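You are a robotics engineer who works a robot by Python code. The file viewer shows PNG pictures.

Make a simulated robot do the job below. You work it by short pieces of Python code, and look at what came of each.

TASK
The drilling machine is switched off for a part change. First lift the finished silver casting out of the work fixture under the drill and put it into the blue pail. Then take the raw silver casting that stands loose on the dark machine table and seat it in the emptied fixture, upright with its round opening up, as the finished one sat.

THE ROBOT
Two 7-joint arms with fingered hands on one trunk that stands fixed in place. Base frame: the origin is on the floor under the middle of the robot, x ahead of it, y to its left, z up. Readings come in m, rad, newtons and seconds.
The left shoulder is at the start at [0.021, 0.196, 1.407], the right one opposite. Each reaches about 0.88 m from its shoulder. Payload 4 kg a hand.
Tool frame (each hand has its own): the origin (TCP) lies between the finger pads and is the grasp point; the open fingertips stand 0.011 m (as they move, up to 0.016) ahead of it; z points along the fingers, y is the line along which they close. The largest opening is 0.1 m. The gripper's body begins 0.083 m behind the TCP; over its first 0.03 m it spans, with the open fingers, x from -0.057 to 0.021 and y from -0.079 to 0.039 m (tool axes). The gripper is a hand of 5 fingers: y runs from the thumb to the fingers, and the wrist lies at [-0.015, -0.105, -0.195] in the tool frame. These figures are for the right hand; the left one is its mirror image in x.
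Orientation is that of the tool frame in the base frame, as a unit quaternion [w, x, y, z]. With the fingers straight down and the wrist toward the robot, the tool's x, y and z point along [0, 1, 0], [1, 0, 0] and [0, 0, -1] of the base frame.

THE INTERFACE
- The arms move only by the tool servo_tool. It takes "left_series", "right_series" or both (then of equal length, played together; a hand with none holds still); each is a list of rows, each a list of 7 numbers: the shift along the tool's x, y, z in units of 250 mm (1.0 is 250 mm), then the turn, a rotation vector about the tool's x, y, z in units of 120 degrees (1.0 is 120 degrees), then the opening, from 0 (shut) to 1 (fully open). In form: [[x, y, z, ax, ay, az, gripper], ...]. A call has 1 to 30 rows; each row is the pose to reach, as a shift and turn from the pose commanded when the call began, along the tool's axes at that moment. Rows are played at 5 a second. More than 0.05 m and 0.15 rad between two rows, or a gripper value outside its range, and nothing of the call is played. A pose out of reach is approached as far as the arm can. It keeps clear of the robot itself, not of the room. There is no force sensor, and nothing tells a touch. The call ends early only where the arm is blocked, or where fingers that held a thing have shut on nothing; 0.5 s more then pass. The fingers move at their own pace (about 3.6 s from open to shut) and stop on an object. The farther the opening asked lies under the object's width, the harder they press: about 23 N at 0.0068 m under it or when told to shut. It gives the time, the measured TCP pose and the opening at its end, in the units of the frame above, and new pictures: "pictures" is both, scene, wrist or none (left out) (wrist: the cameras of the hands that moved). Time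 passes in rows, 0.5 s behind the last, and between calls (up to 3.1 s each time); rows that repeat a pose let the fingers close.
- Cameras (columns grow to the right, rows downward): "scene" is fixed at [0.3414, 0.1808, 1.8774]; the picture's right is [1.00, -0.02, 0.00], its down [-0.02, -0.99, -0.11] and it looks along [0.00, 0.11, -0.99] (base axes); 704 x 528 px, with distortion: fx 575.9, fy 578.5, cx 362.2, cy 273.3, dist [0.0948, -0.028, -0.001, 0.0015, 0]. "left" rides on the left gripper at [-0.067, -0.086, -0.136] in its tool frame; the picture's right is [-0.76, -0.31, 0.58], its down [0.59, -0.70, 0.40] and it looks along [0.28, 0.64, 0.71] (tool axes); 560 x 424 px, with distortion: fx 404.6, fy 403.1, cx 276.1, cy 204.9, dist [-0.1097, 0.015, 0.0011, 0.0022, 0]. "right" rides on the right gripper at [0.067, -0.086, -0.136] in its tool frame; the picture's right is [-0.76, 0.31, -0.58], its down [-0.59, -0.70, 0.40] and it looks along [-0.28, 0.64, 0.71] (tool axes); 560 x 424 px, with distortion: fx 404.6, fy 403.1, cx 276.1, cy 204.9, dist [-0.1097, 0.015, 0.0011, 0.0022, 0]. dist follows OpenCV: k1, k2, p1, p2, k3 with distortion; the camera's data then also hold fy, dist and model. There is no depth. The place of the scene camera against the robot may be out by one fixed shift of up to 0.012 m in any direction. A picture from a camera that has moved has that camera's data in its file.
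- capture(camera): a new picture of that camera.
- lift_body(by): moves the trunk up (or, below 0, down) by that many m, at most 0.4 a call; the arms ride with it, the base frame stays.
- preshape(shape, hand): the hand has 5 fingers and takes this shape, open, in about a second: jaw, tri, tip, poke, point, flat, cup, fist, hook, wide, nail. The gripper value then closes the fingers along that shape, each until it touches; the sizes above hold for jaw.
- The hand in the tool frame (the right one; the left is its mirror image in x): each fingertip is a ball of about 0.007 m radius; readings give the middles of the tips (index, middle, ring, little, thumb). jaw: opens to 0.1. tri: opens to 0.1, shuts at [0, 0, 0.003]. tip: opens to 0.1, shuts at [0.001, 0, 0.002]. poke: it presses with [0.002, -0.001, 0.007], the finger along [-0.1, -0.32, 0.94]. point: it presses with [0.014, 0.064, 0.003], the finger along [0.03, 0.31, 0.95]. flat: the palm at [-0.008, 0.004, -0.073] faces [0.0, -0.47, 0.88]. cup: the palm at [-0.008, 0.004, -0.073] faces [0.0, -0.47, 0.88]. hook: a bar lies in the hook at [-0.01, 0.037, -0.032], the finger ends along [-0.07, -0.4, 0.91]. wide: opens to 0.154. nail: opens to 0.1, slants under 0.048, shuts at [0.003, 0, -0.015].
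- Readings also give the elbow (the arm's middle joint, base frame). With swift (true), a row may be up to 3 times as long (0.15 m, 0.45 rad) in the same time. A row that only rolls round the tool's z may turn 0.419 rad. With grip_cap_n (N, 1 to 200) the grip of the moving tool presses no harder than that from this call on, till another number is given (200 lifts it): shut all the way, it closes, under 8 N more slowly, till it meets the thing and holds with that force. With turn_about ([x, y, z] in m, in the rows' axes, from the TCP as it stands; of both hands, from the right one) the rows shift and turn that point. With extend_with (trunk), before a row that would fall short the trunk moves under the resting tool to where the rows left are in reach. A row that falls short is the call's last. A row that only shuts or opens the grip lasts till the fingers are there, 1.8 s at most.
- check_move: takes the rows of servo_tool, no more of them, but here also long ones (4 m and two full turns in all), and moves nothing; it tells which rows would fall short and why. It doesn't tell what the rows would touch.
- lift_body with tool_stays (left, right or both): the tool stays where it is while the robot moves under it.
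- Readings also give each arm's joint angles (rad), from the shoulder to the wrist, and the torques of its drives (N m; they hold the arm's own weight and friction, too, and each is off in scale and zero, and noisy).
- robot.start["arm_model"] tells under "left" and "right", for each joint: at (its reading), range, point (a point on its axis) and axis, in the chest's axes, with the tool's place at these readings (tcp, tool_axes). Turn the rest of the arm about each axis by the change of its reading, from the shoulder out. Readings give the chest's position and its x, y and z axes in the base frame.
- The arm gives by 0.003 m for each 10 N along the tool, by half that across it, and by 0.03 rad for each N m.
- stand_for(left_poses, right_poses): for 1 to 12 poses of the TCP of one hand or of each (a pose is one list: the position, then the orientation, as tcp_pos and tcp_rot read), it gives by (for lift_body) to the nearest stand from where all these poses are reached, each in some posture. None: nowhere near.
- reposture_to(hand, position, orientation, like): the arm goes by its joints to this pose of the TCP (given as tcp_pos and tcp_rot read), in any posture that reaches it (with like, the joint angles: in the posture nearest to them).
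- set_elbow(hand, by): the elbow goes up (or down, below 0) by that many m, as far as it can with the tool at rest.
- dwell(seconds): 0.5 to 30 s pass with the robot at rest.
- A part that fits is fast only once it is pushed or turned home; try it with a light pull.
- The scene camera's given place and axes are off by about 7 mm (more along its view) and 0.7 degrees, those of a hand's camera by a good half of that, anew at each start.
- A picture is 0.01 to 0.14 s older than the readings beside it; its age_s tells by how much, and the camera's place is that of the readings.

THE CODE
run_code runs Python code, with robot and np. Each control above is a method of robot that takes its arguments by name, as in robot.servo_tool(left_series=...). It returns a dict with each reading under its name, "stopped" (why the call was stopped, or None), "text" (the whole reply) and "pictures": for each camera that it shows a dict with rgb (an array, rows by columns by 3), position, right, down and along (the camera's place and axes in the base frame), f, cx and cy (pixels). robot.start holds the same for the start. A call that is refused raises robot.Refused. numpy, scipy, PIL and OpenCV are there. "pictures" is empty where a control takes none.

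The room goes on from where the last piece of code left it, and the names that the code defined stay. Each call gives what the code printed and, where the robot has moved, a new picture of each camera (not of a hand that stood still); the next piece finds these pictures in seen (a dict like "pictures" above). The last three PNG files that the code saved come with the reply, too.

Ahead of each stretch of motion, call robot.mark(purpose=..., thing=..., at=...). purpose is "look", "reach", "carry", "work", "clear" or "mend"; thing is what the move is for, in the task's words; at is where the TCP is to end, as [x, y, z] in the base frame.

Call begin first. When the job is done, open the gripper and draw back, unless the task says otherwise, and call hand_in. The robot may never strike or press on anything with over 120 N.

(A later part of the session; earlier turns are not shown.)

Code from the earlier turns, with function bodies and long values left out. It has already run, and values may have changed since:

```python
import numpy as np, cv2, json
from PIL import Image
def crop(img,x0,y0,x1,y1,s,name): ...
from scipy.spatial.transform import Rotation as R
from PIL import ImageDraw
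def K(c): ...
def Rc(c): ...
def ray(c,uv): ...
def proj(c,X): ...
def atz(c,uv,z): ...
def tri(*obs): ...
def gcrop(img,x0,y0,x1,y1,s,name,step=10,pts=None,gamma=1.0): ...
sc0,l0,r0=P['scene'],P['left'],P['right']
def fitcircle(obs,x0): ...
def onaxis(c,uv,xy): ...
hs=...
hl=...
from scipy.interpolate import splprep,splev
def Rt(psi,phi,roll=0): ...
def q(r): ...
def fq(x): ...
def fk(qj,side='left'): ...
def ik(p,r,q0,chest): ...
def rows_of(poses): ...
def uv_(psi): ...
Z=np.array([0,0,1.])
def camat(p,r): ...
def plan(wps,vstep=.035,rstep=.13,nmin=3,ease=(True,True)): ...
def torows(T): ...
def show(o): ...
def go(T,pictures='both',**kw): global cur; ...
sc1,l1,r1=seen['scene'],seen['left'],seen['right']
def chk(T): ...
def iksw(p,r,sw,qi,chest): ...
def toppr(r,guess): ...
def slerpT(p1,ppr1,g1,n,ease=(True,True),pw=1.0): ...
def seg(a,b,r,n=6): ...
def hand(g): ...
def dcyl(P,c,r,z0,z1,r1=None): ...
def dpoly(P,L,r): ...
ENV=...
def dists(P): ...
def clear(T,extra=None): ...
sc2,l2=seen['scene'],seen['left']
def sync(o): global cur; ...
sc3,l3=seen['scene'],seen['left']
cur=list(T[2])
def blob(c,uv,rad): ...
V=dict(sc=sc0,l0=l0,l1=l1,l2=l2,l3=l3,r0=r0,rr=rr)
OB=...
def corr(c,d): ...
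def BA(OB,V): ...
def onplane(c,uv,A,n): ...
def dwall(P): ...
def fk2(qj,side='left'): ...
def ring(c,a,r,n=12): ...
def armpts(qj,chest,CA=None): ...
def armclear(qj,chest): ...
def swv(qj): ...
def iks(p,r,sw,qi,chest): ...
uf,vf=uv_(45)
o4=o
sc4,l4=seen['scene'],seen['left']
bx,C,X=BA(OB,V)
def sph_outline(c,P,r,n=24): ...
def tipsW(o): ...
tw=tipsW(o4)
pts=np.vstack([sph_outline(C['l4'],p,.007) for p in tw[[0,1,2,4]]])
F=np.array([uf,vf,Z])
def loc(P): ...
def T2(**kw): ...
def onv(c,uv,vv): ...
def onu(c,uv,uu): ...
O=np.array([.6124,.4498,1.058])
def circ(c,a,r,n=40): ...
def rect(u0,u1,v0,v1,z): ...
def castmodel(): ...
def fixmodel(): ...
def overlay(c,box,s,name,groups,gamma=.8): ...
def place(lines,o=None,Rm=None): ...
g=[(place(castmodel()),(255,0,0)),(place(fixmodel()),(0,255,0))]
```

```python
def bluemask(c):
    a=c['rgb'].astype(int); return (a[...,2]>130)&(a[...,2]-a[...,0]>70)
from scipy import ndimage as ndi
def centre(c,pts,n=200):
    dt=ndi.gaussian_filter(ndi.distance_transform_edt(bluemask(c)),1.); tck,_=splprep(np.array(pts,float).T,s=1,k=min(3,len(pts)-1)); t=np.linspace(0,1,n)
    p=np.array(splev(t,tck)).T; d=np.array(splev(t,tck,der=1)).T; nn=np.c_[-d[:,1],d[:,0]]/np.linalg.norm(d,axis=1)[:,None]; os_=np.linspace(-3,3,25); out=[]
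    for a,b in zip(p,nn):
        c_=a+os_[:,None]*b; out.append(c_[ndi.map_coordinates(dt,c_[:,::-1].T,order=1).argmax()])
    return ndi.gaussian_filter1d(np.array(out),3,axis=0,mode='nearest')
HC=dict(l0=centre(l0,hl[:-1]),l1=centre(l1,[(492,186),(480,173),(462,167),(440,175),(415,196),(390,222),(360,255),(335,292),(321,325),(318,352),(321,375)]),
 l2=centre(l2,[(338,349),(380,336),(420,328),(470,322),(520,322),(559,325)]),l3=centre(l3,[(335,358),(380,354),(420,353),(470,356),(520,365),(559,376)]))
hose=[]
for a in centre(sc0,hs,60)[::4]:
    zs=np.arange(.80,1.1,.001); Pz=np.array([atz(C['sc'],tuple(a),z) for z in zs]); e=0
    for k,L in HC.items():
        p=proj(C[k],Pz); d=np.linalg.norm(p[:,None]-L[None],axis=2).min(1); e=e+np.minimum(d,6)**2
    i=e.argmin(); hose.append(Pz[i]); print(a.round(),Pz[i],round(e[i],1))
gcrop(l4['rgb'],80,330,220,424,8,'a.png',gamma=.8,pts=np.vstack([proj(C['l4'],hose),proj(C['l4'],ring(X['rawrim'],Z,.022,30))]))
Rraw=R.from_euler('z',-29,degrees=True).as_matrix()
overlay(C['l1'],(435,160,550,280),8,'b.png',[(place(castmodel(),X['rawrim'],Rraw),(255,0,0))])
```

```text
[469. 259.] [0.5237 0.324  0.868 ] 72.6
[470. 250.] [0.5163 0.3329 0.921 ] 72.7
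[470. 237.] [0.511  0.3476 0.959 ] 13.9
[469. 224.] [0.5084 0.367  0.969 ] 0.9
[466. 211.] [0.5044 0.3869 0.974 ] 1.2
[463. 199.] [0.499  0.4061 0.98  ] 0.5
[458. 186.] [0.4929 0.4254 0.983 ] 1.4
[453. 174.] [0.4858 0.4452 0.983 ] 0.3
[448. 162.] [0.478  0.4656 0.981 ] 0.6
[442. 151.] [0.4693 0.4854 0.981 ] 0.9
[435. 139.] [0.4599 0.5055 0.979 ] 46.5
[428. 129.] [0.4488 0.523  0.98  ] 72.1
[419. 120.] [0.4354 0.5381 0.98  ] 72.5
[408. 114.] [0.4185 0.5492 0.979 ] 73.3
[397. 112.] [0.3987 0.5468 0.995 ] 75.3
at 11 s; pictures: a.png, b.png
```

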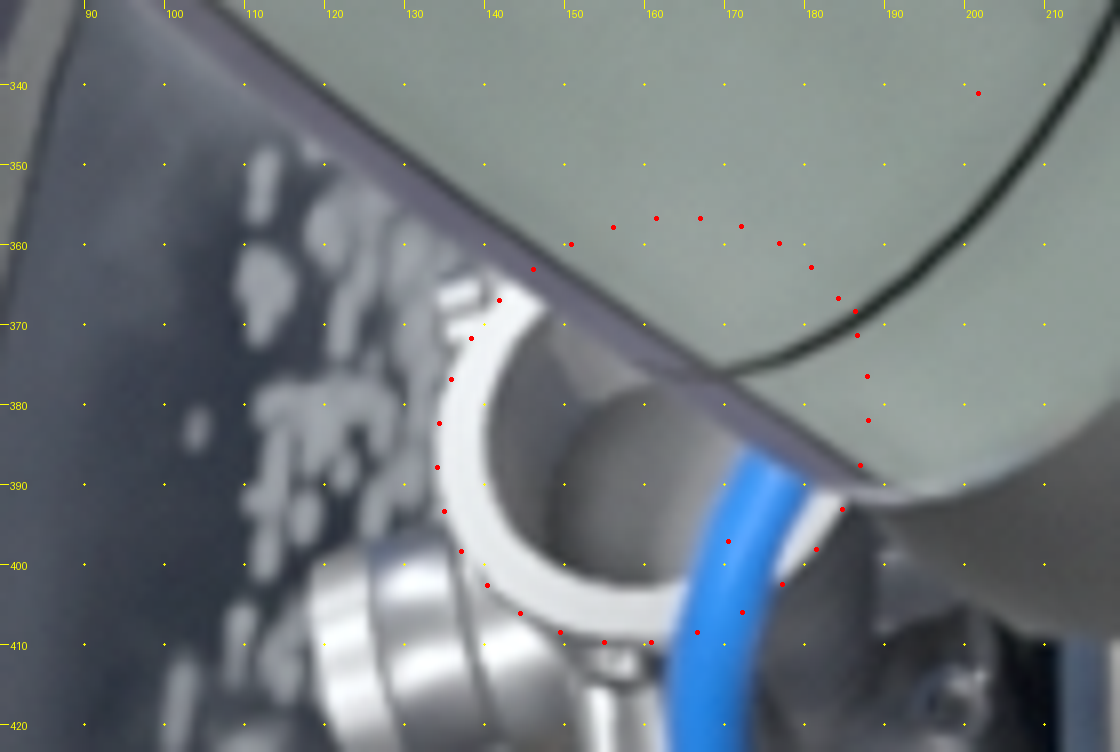

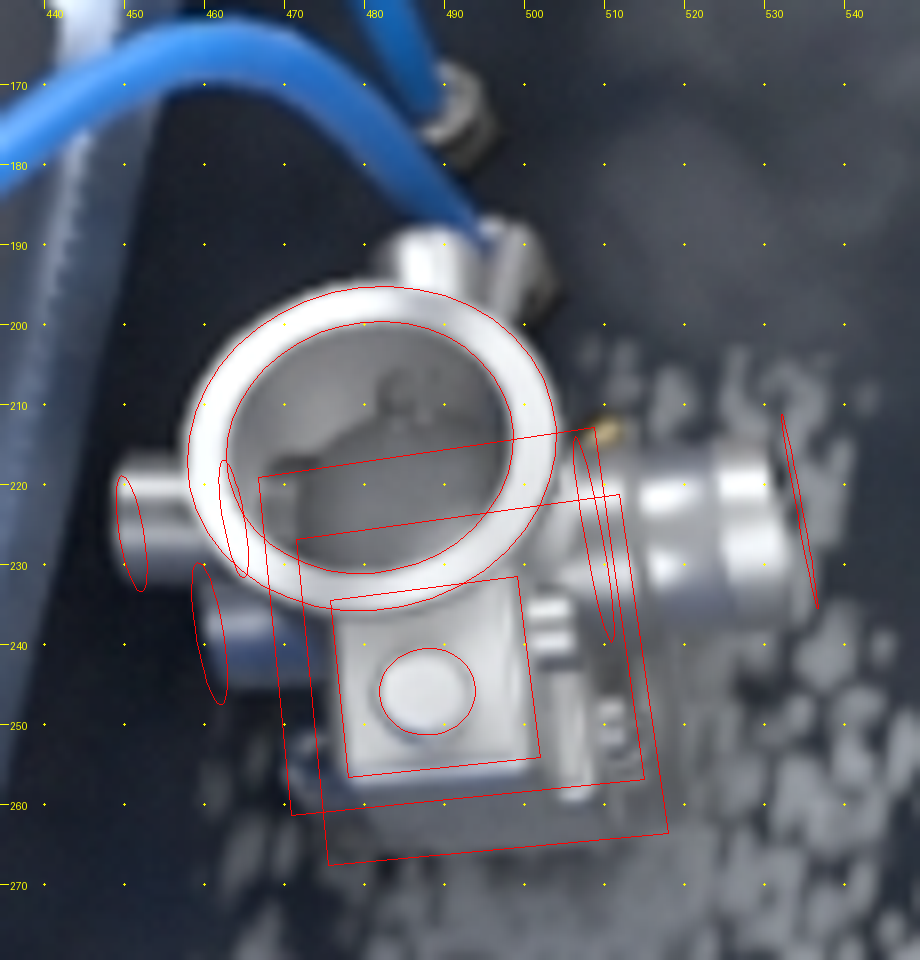

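```python
ENV['hose']=[(.529,.317,.825)]+[tuple(h) for h in hose[:14]]
ENV['pail']=[.3308,.4885,.982,.084,.822,.064]; ENV['ax']=np.array([.6126,.4497]); ENV['dz']=0.
def hand(g):
    w=g*.05+.007; s=[]
    for x,zt in ((-.0063,0.002),(.0105,.004),(.028,0.001),(.043,-.014)):
        xm=x*1.1-.002; pip=(xm,.032+.4*w,-.038+zt*.5); s+=seg((x,w,zt),pip,.008)+seg(pip,(xm,.022,-.078),.012)
        s+=seg((xm*.9,.022,-.08),(xm*.75+.004,-.05,-.112),.017)
    s+=seg((0,-w,.003),(-.002,-.018-.7*w,-.03),.009)+seg((-.002,-.018-.7*w,-.03),(-.005,-.035,-.09),.015)
    s+=seg((.015,-.058,-.133),(.015,-.105,-.195),.036)+[[.015,-.105,-.195,.055]]+[[-.070,-.094,-.146,.024]]
    return np.array(s)
_d0=dists
def dists(P):
    d=_d0(P); d['wall']=dwall(P); L=(P-O)@F.T*1000
    def box(u0,u1,v0,v1,z0,z1):
        a=np.maximum(np.array([u0,v0,z0])-L,L-np.array([u1,v1,z1])); return (np.linalg.norm(np.maximum(a,0),axis=1)+np.minimum(a.max(1),0))/1000
    d['post']=box(45,76,-4,24,-140,-17); d['knob']=box(-112,-56,-30,30,-140,-79); d['plate']=box(-122,120,-195,85,-165,-143)
    d['side']=np.minimum(dpoly(L/1000,[(.008,.058,-.025),(.008,.085,-.022)],.003),dpoly(L/1000,[(.008,.095,-.022),(.008,.25,-.01)],.018))
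    return d
H=hand(.72); Pw=fq(o4['left_tcp_rot']).apply(H[:,:3])+o4['left_tcp_pos']
gcrop(sc4['rgb'],440,140,660,350,5,'a.png',step=50,pts=np.vstack([sph_outline(C['sc'],p,r,12) for p,r in zip(Pw,H[:,3])]))
ch4=np.array(o4['chest position']); q4=np.array(o4['left_joint angles'])
G=O-.009*Z; GR=X['rawrim']-.009*Z; qr=np.array([0,-.1,.4,1.8,-.4,-.8,1.2])
for de,phi,ro in ((17,50,0),(17,55,0),(21,55,0),(17,60,0),(17,55,8)):
    print(de,phi,ro); print('  fix',{k:v[0] for k,v in clear([list(G)+[45+de,phi,ro,.65],list(G+.022*Z)+[45+de,phi,ro,.45]]).items()})
    print('  raw',clear([list(GR)+[-29+de,phi,ro,.65]]))
    x,e=iks(G,Rt(45+de,phi,ro),0,q4,ch4); print('  qfix',x.round(2),round(e,4))
    print('  raw arm',[(sw,armclear(iks(GR,Rt(-29+de,phi,ro),sw,qr,ch4)[0],ch4)) for sw in (-20,0,20)])
```

```text
17 50 0
  fix {'drill': 0.02, 'post': 0.037, 'side': 0.019, 'clamp': 0.055, 'knob': 0.045}
  raw {'knob': (0.016, 0.0, [-0.006, 0.04, 0.002]), 'hose': (0.034, 0.0, [-0.009, 0.043, -0.045]), 'pail': (0.021, 0.0, [0.041, 0.022, -0.08]), 'wall': (0.012, 0.0, [0.015, -0.067, -0.145]), 'plate': (-0.006, 0.0, [-0.006, 0.04, 0.002])}
  qfix [ 1.01  0.11  0.07  0.68 -0.91 -1.83  2.59] 0.0
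  raw arm [(-20, {'upper': 0.283, 'elbow': 0.247, 'fore': 0.039, 'wrist': 0.013}), (0, {'upper': 0.248, 'elbow': 0.206, 'fore': 0.035, 'wrist': 0.013}), (20, {'upper': 0.195, 'elbow': 0.148, 'fore': 0.033, 'wrist': 0.013})]
17 55 0
  fix {'drill': 0.013, 'post': 0.037, 'side': 0.018, 'clamp': 0.054, 'knob': 0.049}
  raw {'knob': (0.016, 0.0, [-0.006, 0.04, 0.002]), 'hose': (0.03, 0.0, [-0.009, 0.037, -0.053]), 'pail': (0.022, 0.0, [0.041, 0.022, -0.08]), 'wall': (0.022, 0.0, [0.015, -0.067, -0.145]), 'plate': (-0.006, 0.0, [-0.006, 0.04, 0.002])}
  qfix [ 1.05  0.13  0.07  0.62 -0.85 -1.84  2.55] 0.0
  raw arm [(-20, {'upper': 0.276, 'elbow': 0.236, 'fore': 0.042, 'wrist': 0.023}), (0, {'upper': 0.24, 'elbow': 0.195, 'fore': 0.04, 'wrist': 0.023}), (20, {'upper': 0.187, 'elbow': 0.136, 'fore': 0.039, 'wrist': 0.023})]
21 55 0
  fix {'drill': 0.013, 'post': 0.035, 'side': 0.02, 'clamp': 0.055, 'knob': 0.049}
  raw {'knob': (0.018, 0.0, [-0.006, 0.04, 0.002]), 'hose': (0.032, 0.0, [0.0, -0.04, 0.003]), 'pail': (0.025, 0.0, [0.041, 0.022, -0.08]), 'wall': (0.021, 0.0, [0.015, -0.058, -0.133]), 'plate': (-0.005, 0.0, [-0.006, 0.04, 0.002])}
  qfix [ 1.15  0.14  0.06  0.41 -0.82 -1.83  2.67] 0.0
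  raw arm [(-20, {'upper': 0.275, 'elbow': 0.235, 'fore': 0.043, 'wrist': 0.021}), (0, {'upper': 0.238, 'elbow': 0.192, 'fore': 0.041, 'wrist': 0.021}), (20, {'upper': 0.184, 'elbow': 0.131, 'fore': 0.039, 'wrist': 0.021})]
17 60 0
  fix {'drill': 0.006, 'post': 0.037, 'side': 0.018, 'clamp': 0.054, 'knob': 0.051}
  raw {'knob': (0.016, 0.0, [-0.007, 0.041, -0.006]), 'hose': (0.025, 0.0, [-0.009, 0.037, -0.053]), 'pail': (0.025, 0.0, [0.041, 0.022, -0.08]), 'wall': (0.031, 0.0, [0.015, -0.058, -0.133]), 'plate': (-0.006, 0.0, [-0.006, 0.04, 0.002])}
  qfix [ 1.11  0.15  0.07  0.53 -0.79 -1.85  2.52] 0.0
  raw arm [(-20, {'upper': 0.268, 'elbow': 0.225, 'fore': 0.049, 'wrist': 0.031}), (0, {'upper': 0.232, 'elbow': 0.183, 'fore': 0.046, 'wrist': 0.031}), (20, {'upper': 0.179, 'elbow': 0.124, 'fore': 0.043, 'wrist': 0.031})]
17 55 8
  fix {'drill': 0.016, 'post': 0.041, 'side': 0.014, 'clamp': 0.058, 'knob': 0.045}
  raw {'knob': (0.016, 0.0, [-0.007, 0.041, -0.006]), 'hose': (0.029, 0.0, [-0.009, 0.032, -0.062]), 'pail': (0.018, 0.0, [0.041, 0.022, -0.08]), 'wall': (0.037, 0.0, [0.015, -0.067, -0.145]), 'plate': (-0.008, 0.0, [-0.007, 0.043, -0.014])}
  qfix [ 0.91  0.13  0.1   0.92 -0.8  -1.83  2.43] 0.0
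  raw arm [(-20, {'upper': 0.265, 'elbow': 0.224, 'fore': 0.046, 'wrist': 0.037}), (0, {'upper': 0.235, 'elbow': 0.189, 'fore': 0.042, 'wrist': 0.037}), (20, {'upper': 0.186, 'elbow': 0.135, 'fore': 0.041, 'wrist': 0.037})]
at 11 s; pictures: a.png
```

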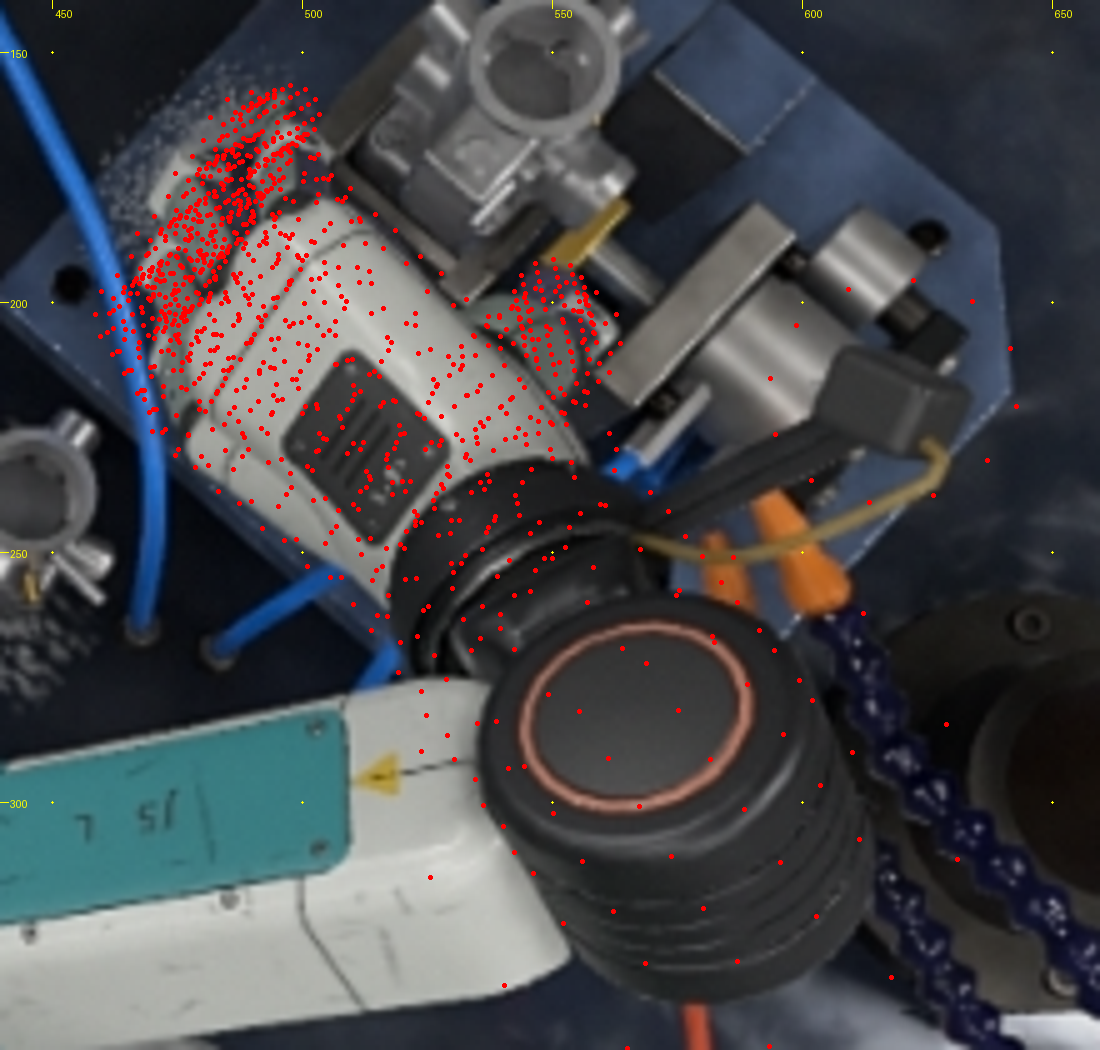

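```python
def dcast(P,o,Rm):
    L=(P-o)@Rm*1000
    def box(u0,u1,v0,v1,z0,z1):
        a=np.maximum(np.array([u0,v0,z0])-L,L-np.array([u1,v1,z1])); return np.linalg.norm(np.maximum(a,0),axis=1)+np.minimum(a.max(1),0)
    Lv=L[:,[0,2,1]]
    return dict(barrel=dcyl(L,(0,0),22,-65,0),block=box(-41.3,-15,-14.8,7.2,-35,-1),small=dcyl(Lv,(3,-24.5),8,15,36),big=dcyl(Lv,(-3,-36),14,-42,-10),knob=dcyl(Lv,(-24,-12),4.5,-23,-10))
def clearc(T,o,Rm):
    best={}
    for i,t in enumerate(np.array(T)):
        H=hand(t[6]); P=Rt(*t[3:6]).apply(H[:,:3])+t[:3]
        for k,d in dcast(P,o,Rm).items():
            d=d-H[:,3]*1000; j=d.argmin()
            if k not in best or d[j]<best[k][0]: best[k]=(round(d[j],1),i,H[j,:3].round(3).tolist())
    return best
print('plate corner',T2(sc=(437.7,198.3),l0=(449,276),l2=(459,385.5),l3=(440,413.3)),'raw',loc(X['rawrim']))
T=plan([list(G-.018*uf+.016*Z)+[62,54.5,0,.62],list(G)+[63,55,0,.62]],vstep=.012,rstep=.05)
c=chk(T); cl=clear(T); cc=clearc(T,O,F.T); print(len(T),c,cl,cc)
if c.startswith('every') and min(v[0] for v in cl.values())>.014 and min(v[0] for v in cc.values())>2: o=go(T)
```

```text
plate corner (array([-124.8,   83.2, -132. ]), [0.0017, 0.0031, 0.0016, 0.0025]) raw [-160.6   28.3 -148.4]
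10 every row is in reach {'drill': (0.024, 9.0, [-0.007, 0.008, -0.086]), 'post': (0.036, 9.0, [0.0, -0.038, 0.003]), 'side': (0.019, 9.0, [-0.006, 0.038, 0.002]), 'clamp': (0.055, 9.0, [0.0, -0.038, 0.003]), 'knob': (0.049, 9.0, [0.043, 0.038, -0.014])} {'barrel': (np.float64(4.9), 7, [0.0, -0.038, 0.003]), 'block': (np.float64(11.4), 9, [0.043, 0.038, -0.014]), 'small': (np.float64(3.7), 9, [-0.006, 0.038, 0.002]), 'big': (np.float64(6.5), 9, [0.0, -0.038, 0.003]), 'knob': (np.float64(15.3), 5, [0.0, -0.038, 0.003])}
t 13.7 stopped None pos [0.6118, 0.4494, 1.0485] err mm [-0.6 -0.4 -0.5] rot err deg [-0.05  0.01  0.08] w 0.0632
 q [1.079, 0.077, 0.265, 0.583, -1.051, -1.798, 2.536] tau [29.48, 0.2, -0.75, 7.4, -0.64, 0.01, -0.07] elbow [0.3369, 0.2287, 1.2084] chest [0.0037, 0.001, 1.3465]
 tips [[-0.0057, 0.0384, 0.0043], [0.0108, 0.0383, 0.0038], [0.027, 0.0391, 0.0007], [0.0436, 0.0391, -0.0146], [0.0002, -0.0389, 0.0032]]
at 14 s; pictures: scene, left
```

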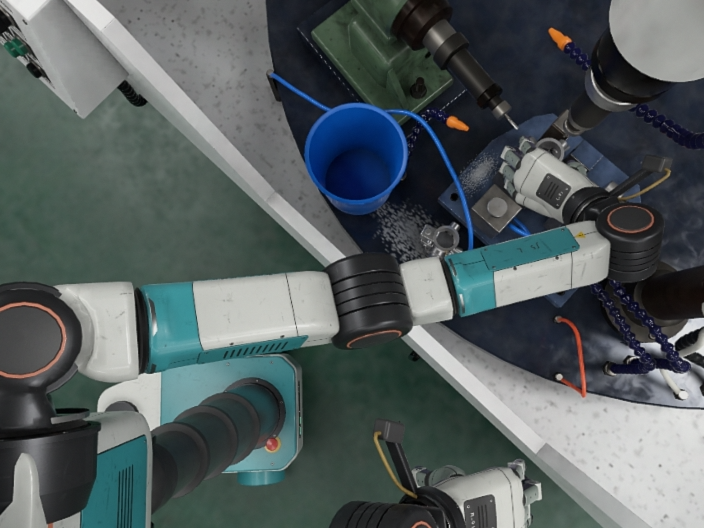

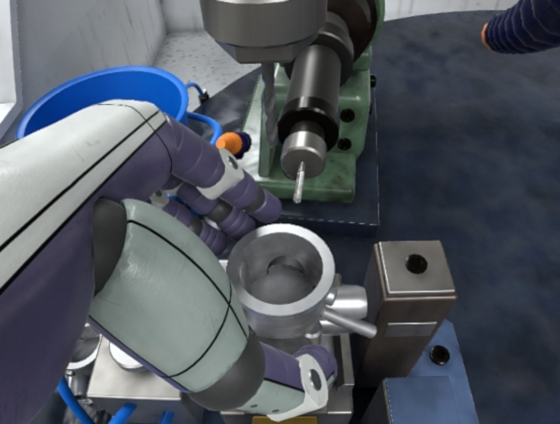

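```python
o5=o; sc5,l5=seen['scene'],seen['left']
def cl_(c): return corr(c,bx[6:12])
def cs_(c): return corr(c,bx[0:6])
def castmodel():
    return [circ((0,0,0),(0,0,1),22),circ((0,0,0),(0,0,1),17.1),rect(-41.3,-18,-14.8,7.2,-5),circ((-33.2,-3.6,0),(0,0,1),5.5),
     circ((3,36,-24.5),(0,1,0),8),circ((-3,-41,-38),(0,1,0),12.5),rect(-26,26,-21,25,-65),rect(-26,26,-21,25,-90.5)]
def tipl(o,c):
    return [np.vstack([ring(p,(p-c['position'])/np.linalg.norm(p-c['position']),r,24)]*2)[:25] for p,r in zip(tipsW(o),(.007,.007,.007,.007,.0082))]
overlay(cl_(l5),(200,170,480,424),4.5,'a.png',[(place(castmodel()),(255,0,0)),(place(fixmodel()),(0,255,0)),(tipl(o,cl_(l5)),(255,255,0))])
overlay(cs_(sc5),(480,100,620,240),7,'b.png',[(place(castmodel()[:2]),(255,0,0)),(tipl(o,cs_(sc5)),(255,255,0))])
print(loc(tipsW(o)))
```

```text
[[ -5.8  38.9  -9.8]
 [-18.9  34.5 -18.8]
 [-33.5  30.6 -25.5]
 [-54.8  23.6 -22.5]
 [ 13.  -36.3 -12.2]]
at 14 s; pictures: a.png, b.png
```

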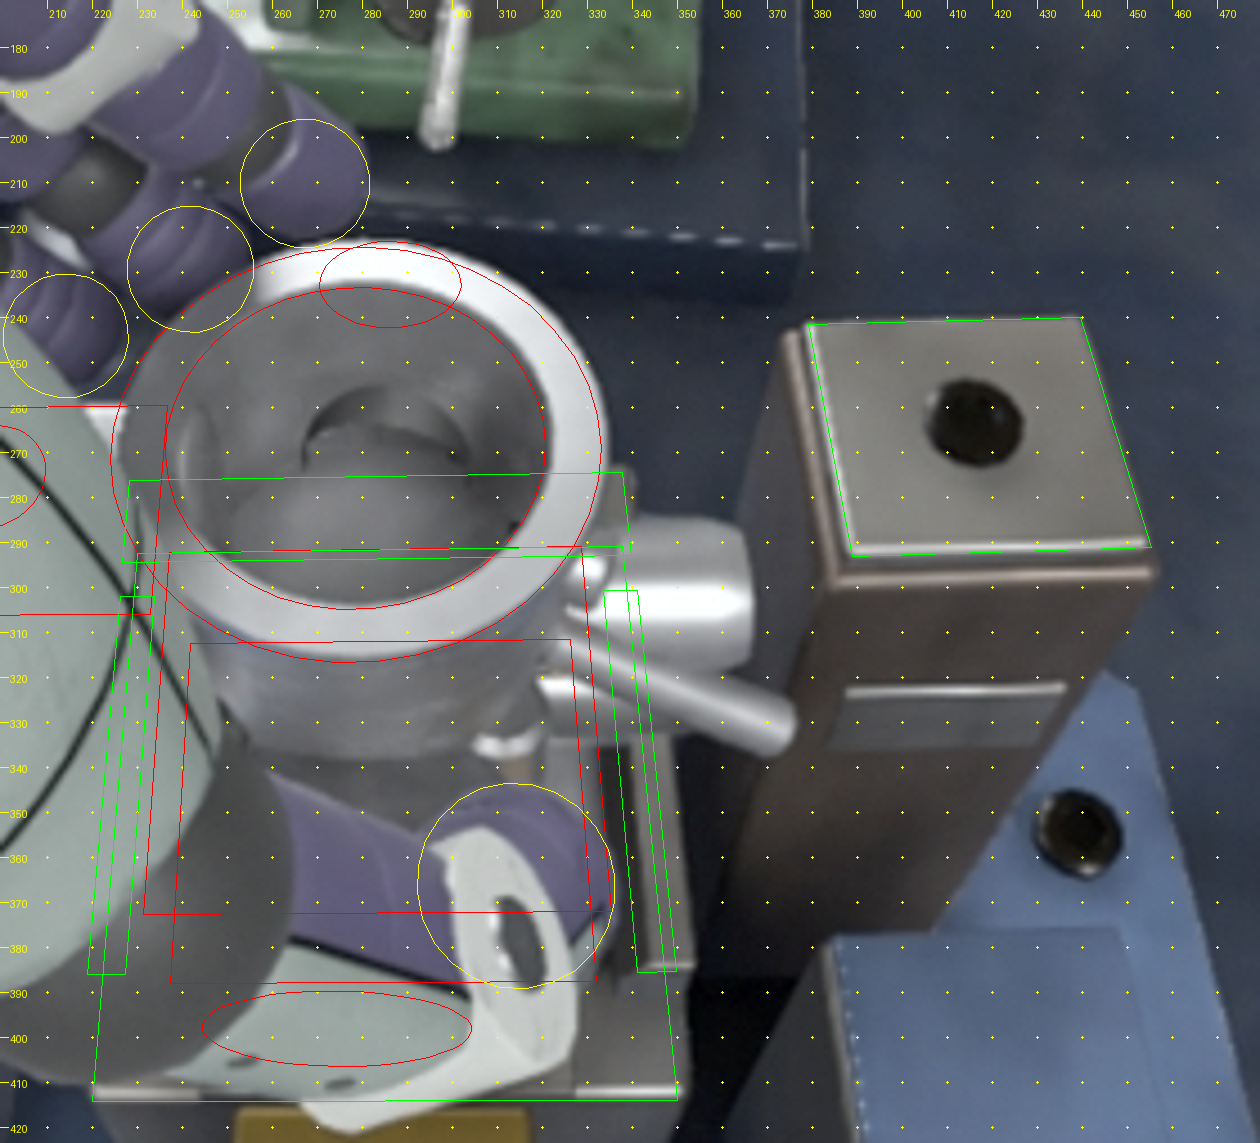

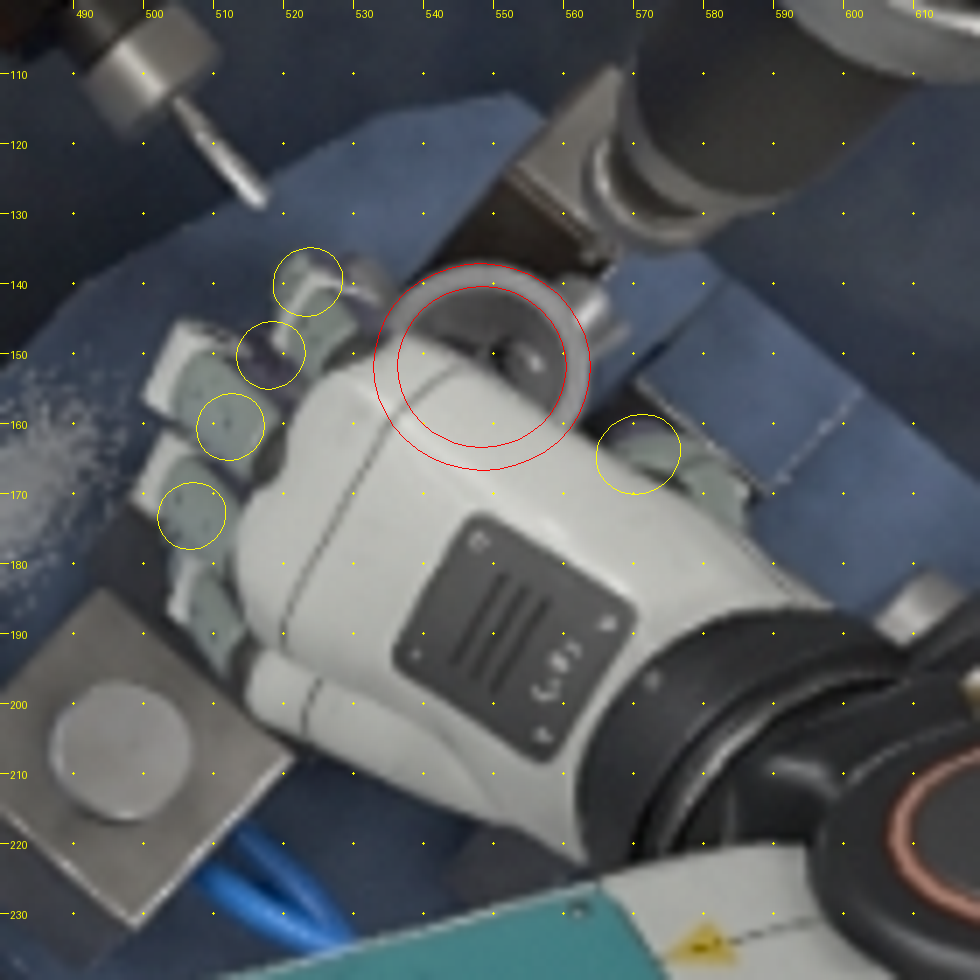

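```python
o=go(np.array([cur[:6]+[.36]])); o6=o; print(loc(tipsW(o)))
l6=o['pictures']['left']
overlay(cl_(l6),(200,170,480,424),4.5,'a.png',[(place(castmodel()[:2]),(255,0,0)),(place(fixmodel()),(0,255,0)),(tipl(o,cl_(l6)),(255,255,0))])
```

```text
t 15.2 stopped None pos [0.6116, 0.4495, 1.0482] err mm [-0.8 -0.3 -0.8] rot err deg [0.07 0.09 0.01] w 0.0335
 q [1.079, 0.077, 0.265, 0.583, -1.051, -1.798, 2.536] tau [30.08, 0.0, -0.94, 7.74, -0.62, 0.07, 0.0] elbow [0.3369, 0.2287, 1.2084] chest [0.0038, 0.0011, 1.3465]
 tips [[-0.006, 0.0233, 0.004], [0.0111, 0.0228, 0.0042], [0.0271, 0.0198, -0.0005], [0.0437, 0.0201, -0.0106], [0.0, -0.0269, 0.002]]
[[ -1.1  24.7  -9.6]
 [-14.2  20.  -19.6]
 [-28.3  12.3 -24.9]
 [-46.8   6.6 -26.2]
 [  8.6 -24.9 -11.5]]
at 15 s; pictures: scene, left, a.png
```

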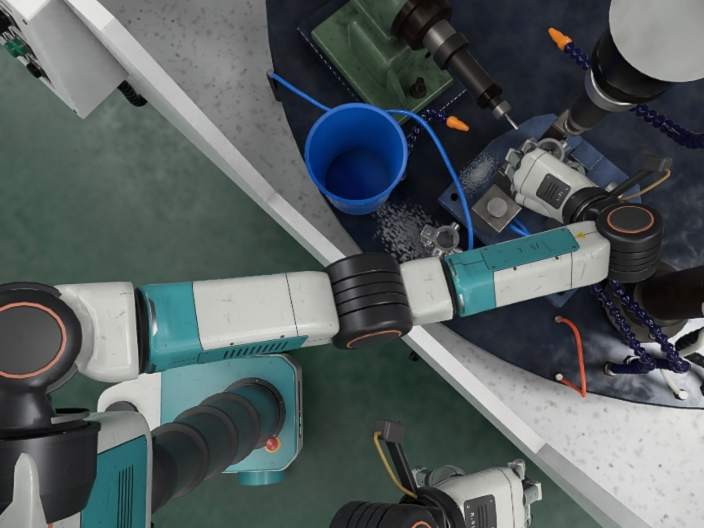

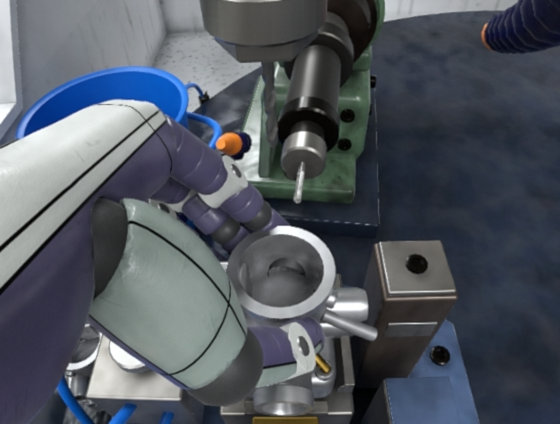

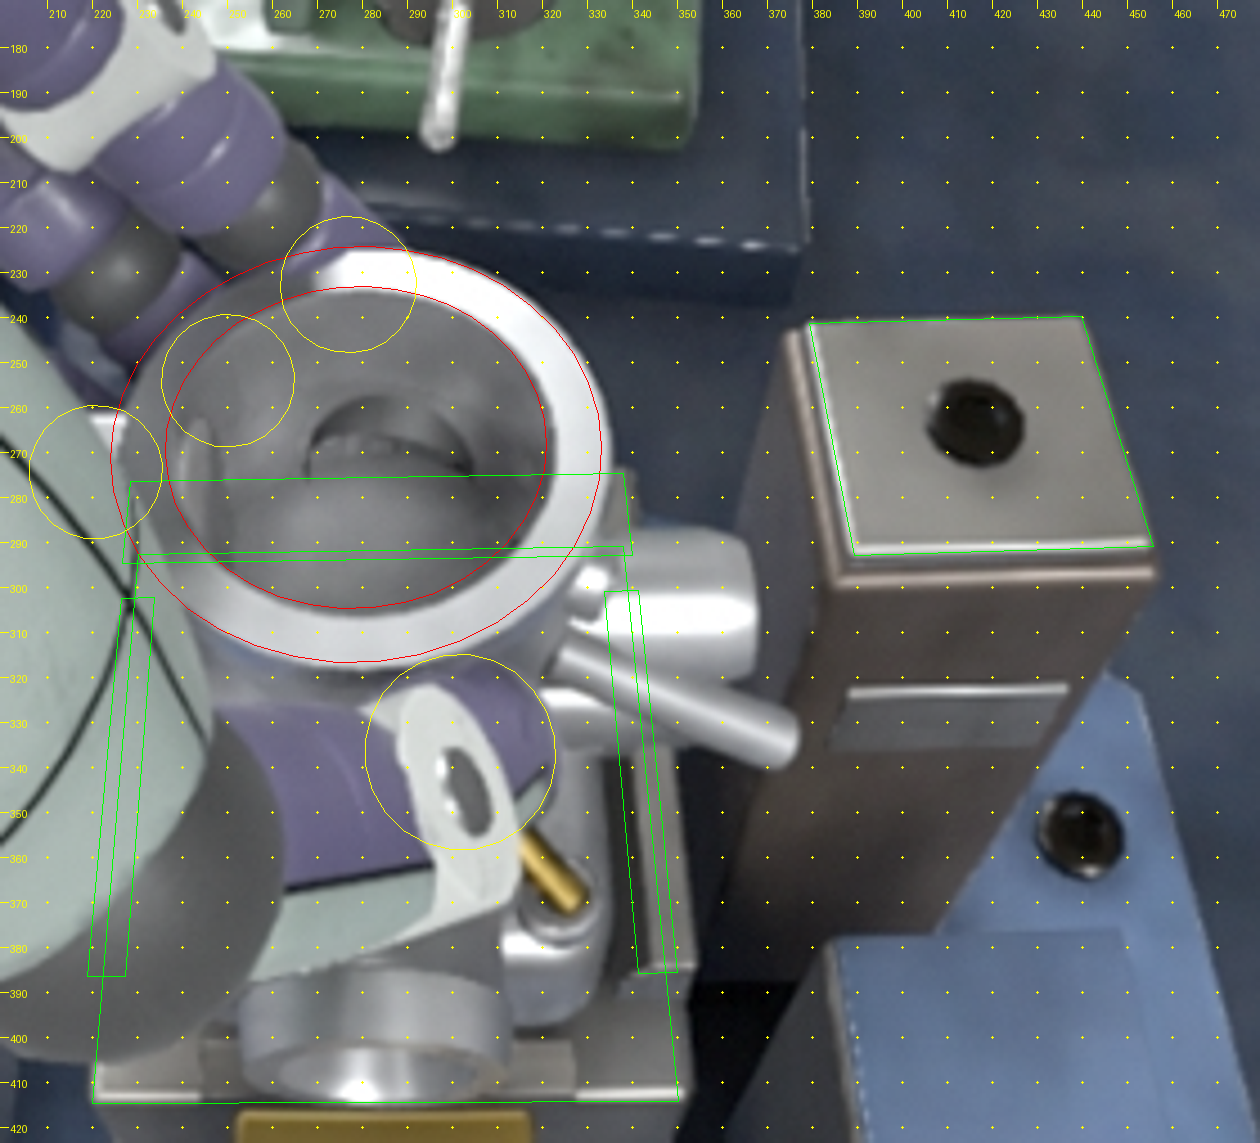

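```python
pre=G-.075*uf+.052*Z
T0=np.array([cur[:6]+[.31]])
sv=list(cur); cur[6]=.31
T1=plan([list(G+.011*Z-.0005*uf)+[63,55,0,.31],list(G+.023*Z-.005*uf)+[63,55,0,.31]],vstep=.007,ease=(True,False))
cur=list(T1[-1]); T2_=plan([list(G+.038*Z-.03*uf)+[61,55,0,.31],list(pre)+[52,55,0,.31]],vstep=.014,ease=(False,True)); cur=sv
T=np.vstack([T0,T1,T2_]); c=chk(T); cl=clear(T); print(len(T),c,cl)
if c.startswith('every') and min(v[0] for v in cl.values())>.011:
    robot.mark(purpose='carry',thing='finished silver casting',at=[.35,.49,.91])
    o=go(T); o7=o; l7=o['pictures']['left']; print(swv(o['left_joint angles']))
```

```text
13 every row is in reach {'drill': (0.017, 4.0, [-0.007, 0.008, -0.086]), 'post': (0.032, 0.0, [0.0, -0.022, 0.003]), 'side': (0.029, 0.0, [-0.006, 0.022, 0.002]), 'knob': (0.049, 0.0, [0.043, 0.022, -0.014])}
t 18.3 stopped None pos [0.5593, 0.3955, 1.1013] err mm [-0.1 -1.3  0.3] rot err deg [ 0.03 -0.08  0.09] w 0.0312
 q [0.763, -0.026, 0.147, 1.367, -1.1, -1.977, 2.066] tau [28.25, -0.34, -1.01, 7.1, -0.82, 0.74, 0.06] elbow [0.2776, 0.1898, 1.1155] chest [0.004, 0.001, 1.3465]
 tips [[-0.0061, 0.0221, 0.0045], [0.0109, 0.0213, 0.0038], [0.0281, 0.0183, 0.0014], [0.0431, 0.0173, -0.0109], [0.0005, -0.0299, 0.0033]]
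-6.975912862382985
at 18 s; pictures: scene, left
```

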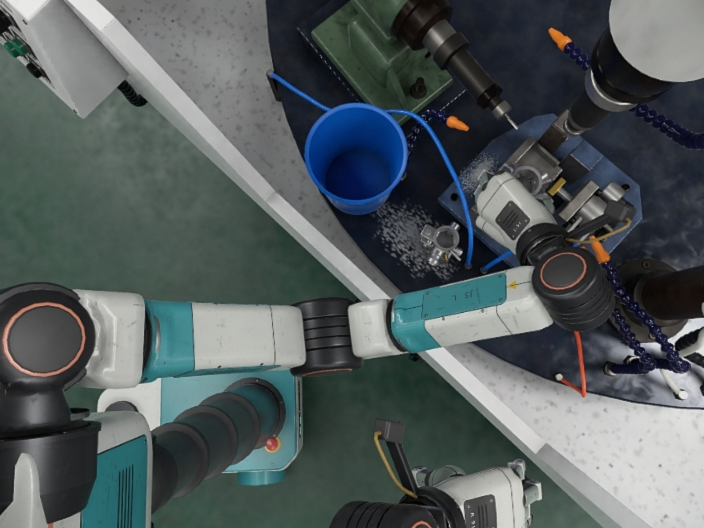

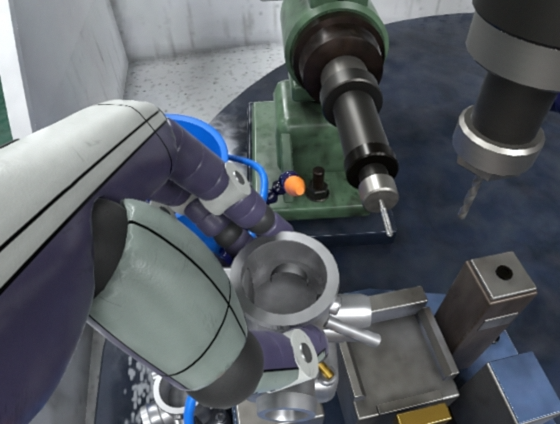

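```python
def inhand(o,Op,Rp): 
    r=fq(o['left_tcp_rot']); return r.inv().apply(Op-np.array(o['left_tcp_pos'])),r.inv().as_matrix()@Rp
def fromhand(o,t,M):
    r=fq(o['left_tcp_rot']); return r.apply(t)+o['left_tcp_pos'],r.as_matrix()@M
th,Mh=inhand(o5,O,F.T)
overlay(cl_(l7),(325,270,485,424),7,'a.png',[(place(fixmodel()),(0,255,0))])
overlay(cl_(l7),(200,190,400,424),5,'b.png',[(place(castmodel(),*fromhand(o7,th,Mh)),(255,0,0))])
overlay(cl_(l6),(200,190,400,424),5,'c.png',[(place(castmodel(),*fromhand(o6,th,Mh)),(255,0,0))])
```

```text
at 18 s; pictures: a.png, b.png, c.png
```

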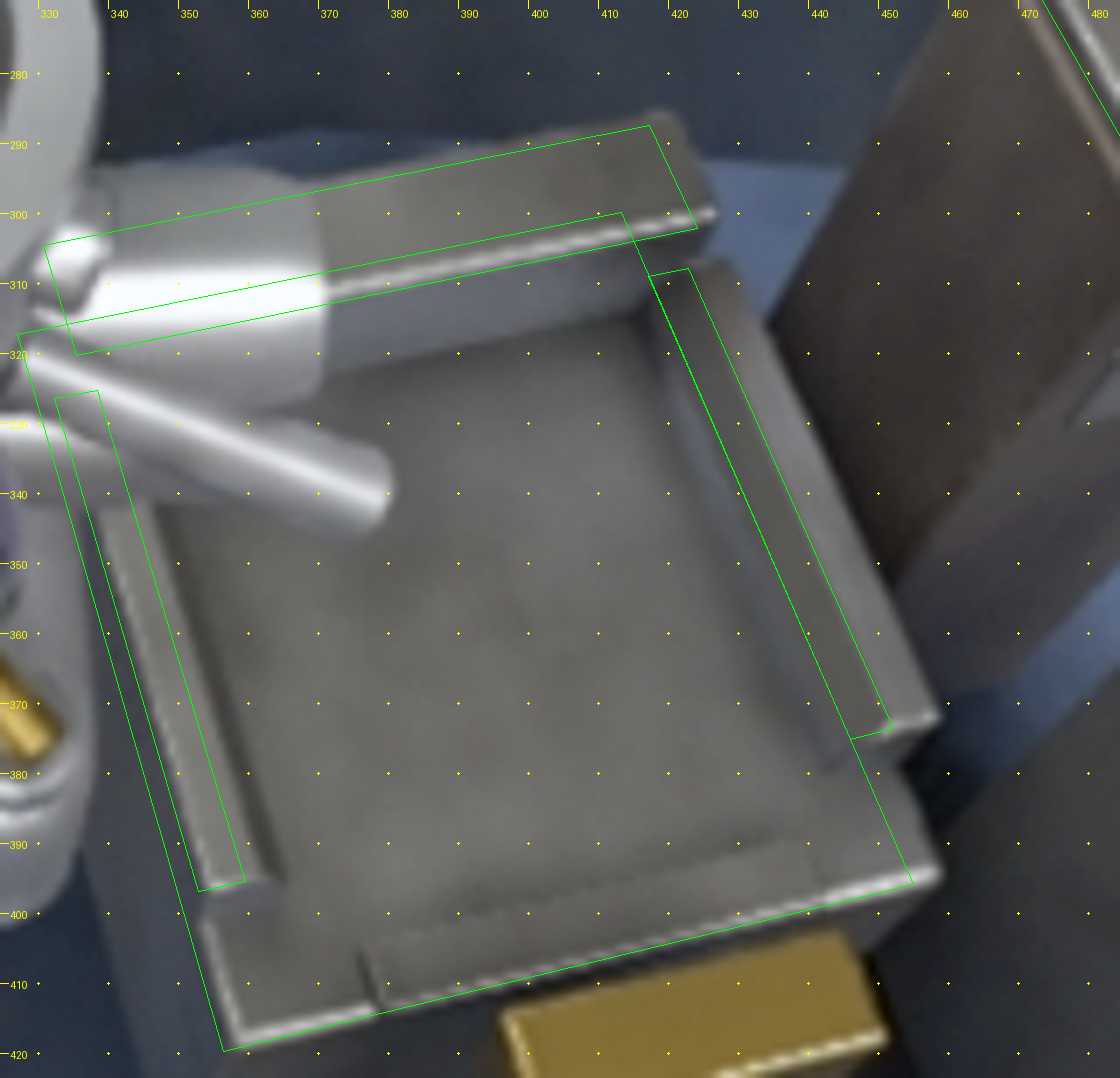

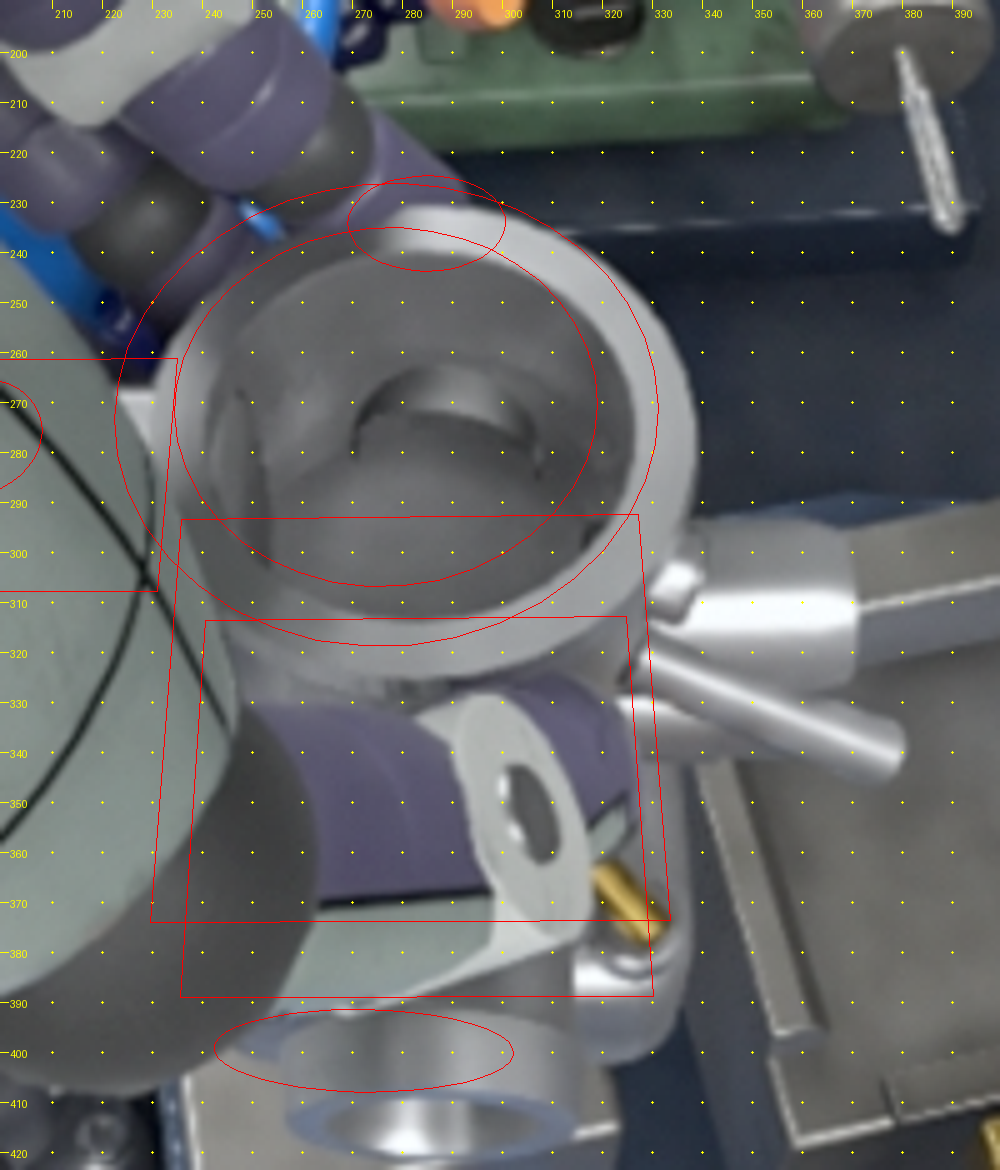

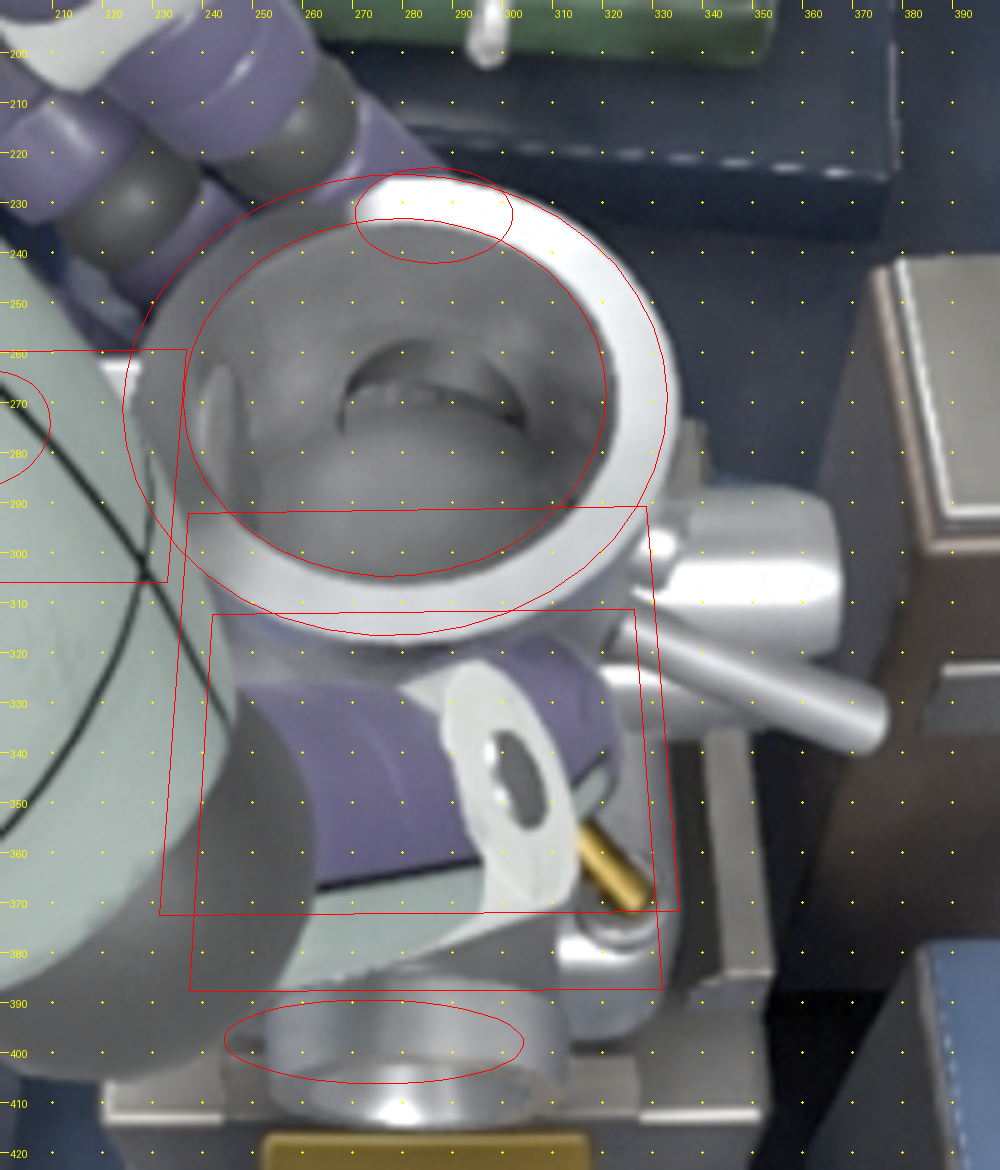

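```python
def fixmodel(): return [rect(-33,35.5,27.5,39.6,-71),rect(-34,37,-34.7,39.6,-90.7),rect(-34,-29.3,-23,27,-80.5),rect(33.5,38.5,-23,27,-80.5),rect(47,76,-3.6,24,-17),rect(-19,27,-34.7,-26,-89)]
gcrop(l5['rgb'],0,50,220,160,5,'a.png',pts=proj(cl_(l5),ring(np.array([.3308,.4885,.982]),Z,.084,60)))
gcrop(sc4['rgb'],290,90,425,225,7,'b.png',gamma=.6,pts=np.vstack([proj(C['sc'],ring(np.array([.3308,.4885,.982]),Z,.084,60)),proj(C['sc'],ring(np.array([.3308,.4885,.823]),Z,.062,60))]))
th7=th+np.array([-.0008,-.0035,.0008])
def castpts():
    P=np.vstack([circ((0,0,0),(0,0,1),22,12),rect(-41.3,-18,-22,7.2,-3),rect(-41.3,-18,-22,7.2,-40),circ((3,36,-24.5),(0,1,0),8,6),circ((-1,-43,-38),(0,1,0),13,8),rect(-26,29,-23,25,-65),rect(-26,29,-23,25,-90.5),[(44,-15,-22),(40,5,-30),(40,-8,-35)],circ((-5,30,-45),(0,1,0),10,6)])
    return P/1000
def castH(t,M): P=castpts()@M.T+t; return np.c_[P,np.full(len(P),.0005)]
CH=castH(th7,Mh)
def dpailwall(P):
    px,py,pz,pr,pb,pbr=ENV['pail']; rad=np.hypot(P[:,0]-px,P[:,1]-py)
    d=dpoly(np.c_[rad,P[:,2],0*rad],[(pbr,pb,0),(pr-.004,pz,0)],0)
    out=(rad>np.interp(P[:,2],[pb,pz],[pbr,pr-.004]))&(P[:,2]<pz); return np.where(out,-d,d)-.004
from scipy.optimize import minimize
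def pailpose(psi,phi,ro,g=.55):
    r=Rt(psi,phi,ro); Pc=r.apply(CH[:,:3]); z=.824-Pc[:,2].min(); HH=np.vstack([hand(g),CH]); Pw=r.apply(HH[:,:3])
    f=lambda x:-(dpailwall(Pw+[x[0],x[1],z])-HH[:,3]).min()
    s=minimize(f,[.345,.495],method='Nelder-Mead',options=dict(xatol=1e-4,fatol=1e-5)); j=(dpailwall(Pw+[*s.x,z])-HH[:,3]).argsort()[:2]
    return np.r_[s.x,z],-s.fun,np.degrees(np.arccos((r.as_matrix()@Mh)[2,2])),HH[j,:3].round(3).tolist()
for phi in (55,60,65,70,75,85):
    for ro in (0,8,16):
        print(phi,ro,pailpose(10,phi,ro))
```

```text
55 0 (array([0.3581, 0.512 , 0.9052]), np.float64(-0.014371901511519635), np.float64(0.051928633561861934), [[0.015, -0.058, -0.133], [0.016, 0.011, 0.088]])
55 8 (array([0.3611, 0.505 , 0.9079]), np.float64(-0.010893434561258984), np.float64(6.54189587571301), [[0.016, 0.011, 0.088], [0.038, -0.05, -0.112]])
55 16 (array([0.3615, 0.4995, 0.9097]), np.float64(-0.009330740380396538), np.float64(13.084752600825796), [[0.038, -0.05, -0.112], [0.016, 0.011, 0.088]])
60 0 (array([0.3609, 0.5071, 0.9081]), np.float64(-0.007486740535336461), np.float64(4.949444111735466), [[0.038, -0.05, -0.112], [0.016, 0.011, 0.088]])
60 8 (array([0.3597, 0.4987, 0.9087]), np.float64(-0.005571503224217315), np.float64(8.354559036131993), [[0.045, 0.046, -0.045], [0.038, -0.05, -0.112]])
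60 16 (array([0.3578, 0.4929, 0.9083]), np.float64(-0.005337624742909565), np.float64(14.344823386707313), [[0.045, 0.046, -0.045], [0.028, -0.035, 0.079]])
65 0 (array([0.3577, 0.5007, 0.9104]), np.float64(-0.002809031393336569), np.float64(9.94943700607616), [[-0.025, -0.032, 0.033], [0.038, -0.05, -0.112]])
65 8 (array([0.3526, 0.4886, 0.911 ]), np.float64(-0.001424427561555377), np.float64(12.107140266661723), [[-0.025, -0.032, 0.033], [0.045, 0.046, -0.045]])
65 16 (array([0.355 , 0.4893, 0.91  ]), np.float64(-0.0032966676326619034), np.float64(17.013696629766304), [[0.028, -0.035, 0.079], [0.045, 0.046, -0.045]])
70 0 (array([0.3514, 0.4904, 0.912 ]), np.float64(0.001846632564027468), np.float64(14.94943462959556), [[0.045, 0.046, -0.045], [0.039, -0.036, -0.106]])
70 8 (array([0.3467, 0.4808, 0.9126]), np.float64(0.0006756755408143696), np.float64(16.52715674949141), [[0.045, 0.046, -0.045], [-0.025, -0.032, 0.033]])
70 16 (array([0.3529, 0.487 , 0.9116]), np.float64(-0.0018387458711597894), np.float64(20.549391754940288), [[0.045, 0.046, -0.045], [0.028, -0.035, 0.079]])
75 0 (array([0.3459, 0.4821, 0.913 ]), np.float64(0.0045783949156174945), np.float64(19.949433426145518), [[0.045, 0.046, -0.045], [-0.025, -0.032, 0.033]])
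75 8 (array([0.3461, 0.4807, 0.9136]), np.float64(0.0021546881507106615), np.float64(21.201118098848685), [[-0.025, -0.032, 0.033], [0.045, 0.046, -0.045]])
75 16 (array([0.3518, 0.4862, 0.9126]), np.float64(-0.0006527793659024204), np.float64(24.580364974910008), [[0.045, 0.046, -0.045], [0.028, -0.035, 0.079]])
85 0 (array([0.3488, 0.4882, 0.9129]), np.float64(0.008306108842964649), np.float64(29.949432187177482), [[0.045, 0.046, -0.045], [-0.002, -0.042, -0.03]])
85 8 (array([0.3488, 0.4856, 0.9135]), np.float64(0.005114361063122321), np.float64(30.846012997271668), [[0.045, 0.046, -0.045], [-0.025, -0.032, 0.033]])
85 16 (array([0.3523, 0.4873, 0.9125]), np.float64(0.0014736170020752076), np.float64(33.39544977315691), [[-0.025, -0.032, 0.033], [0.045, 0.046, -0.045]])
at 18 s; pictures: a.png, b.png
```

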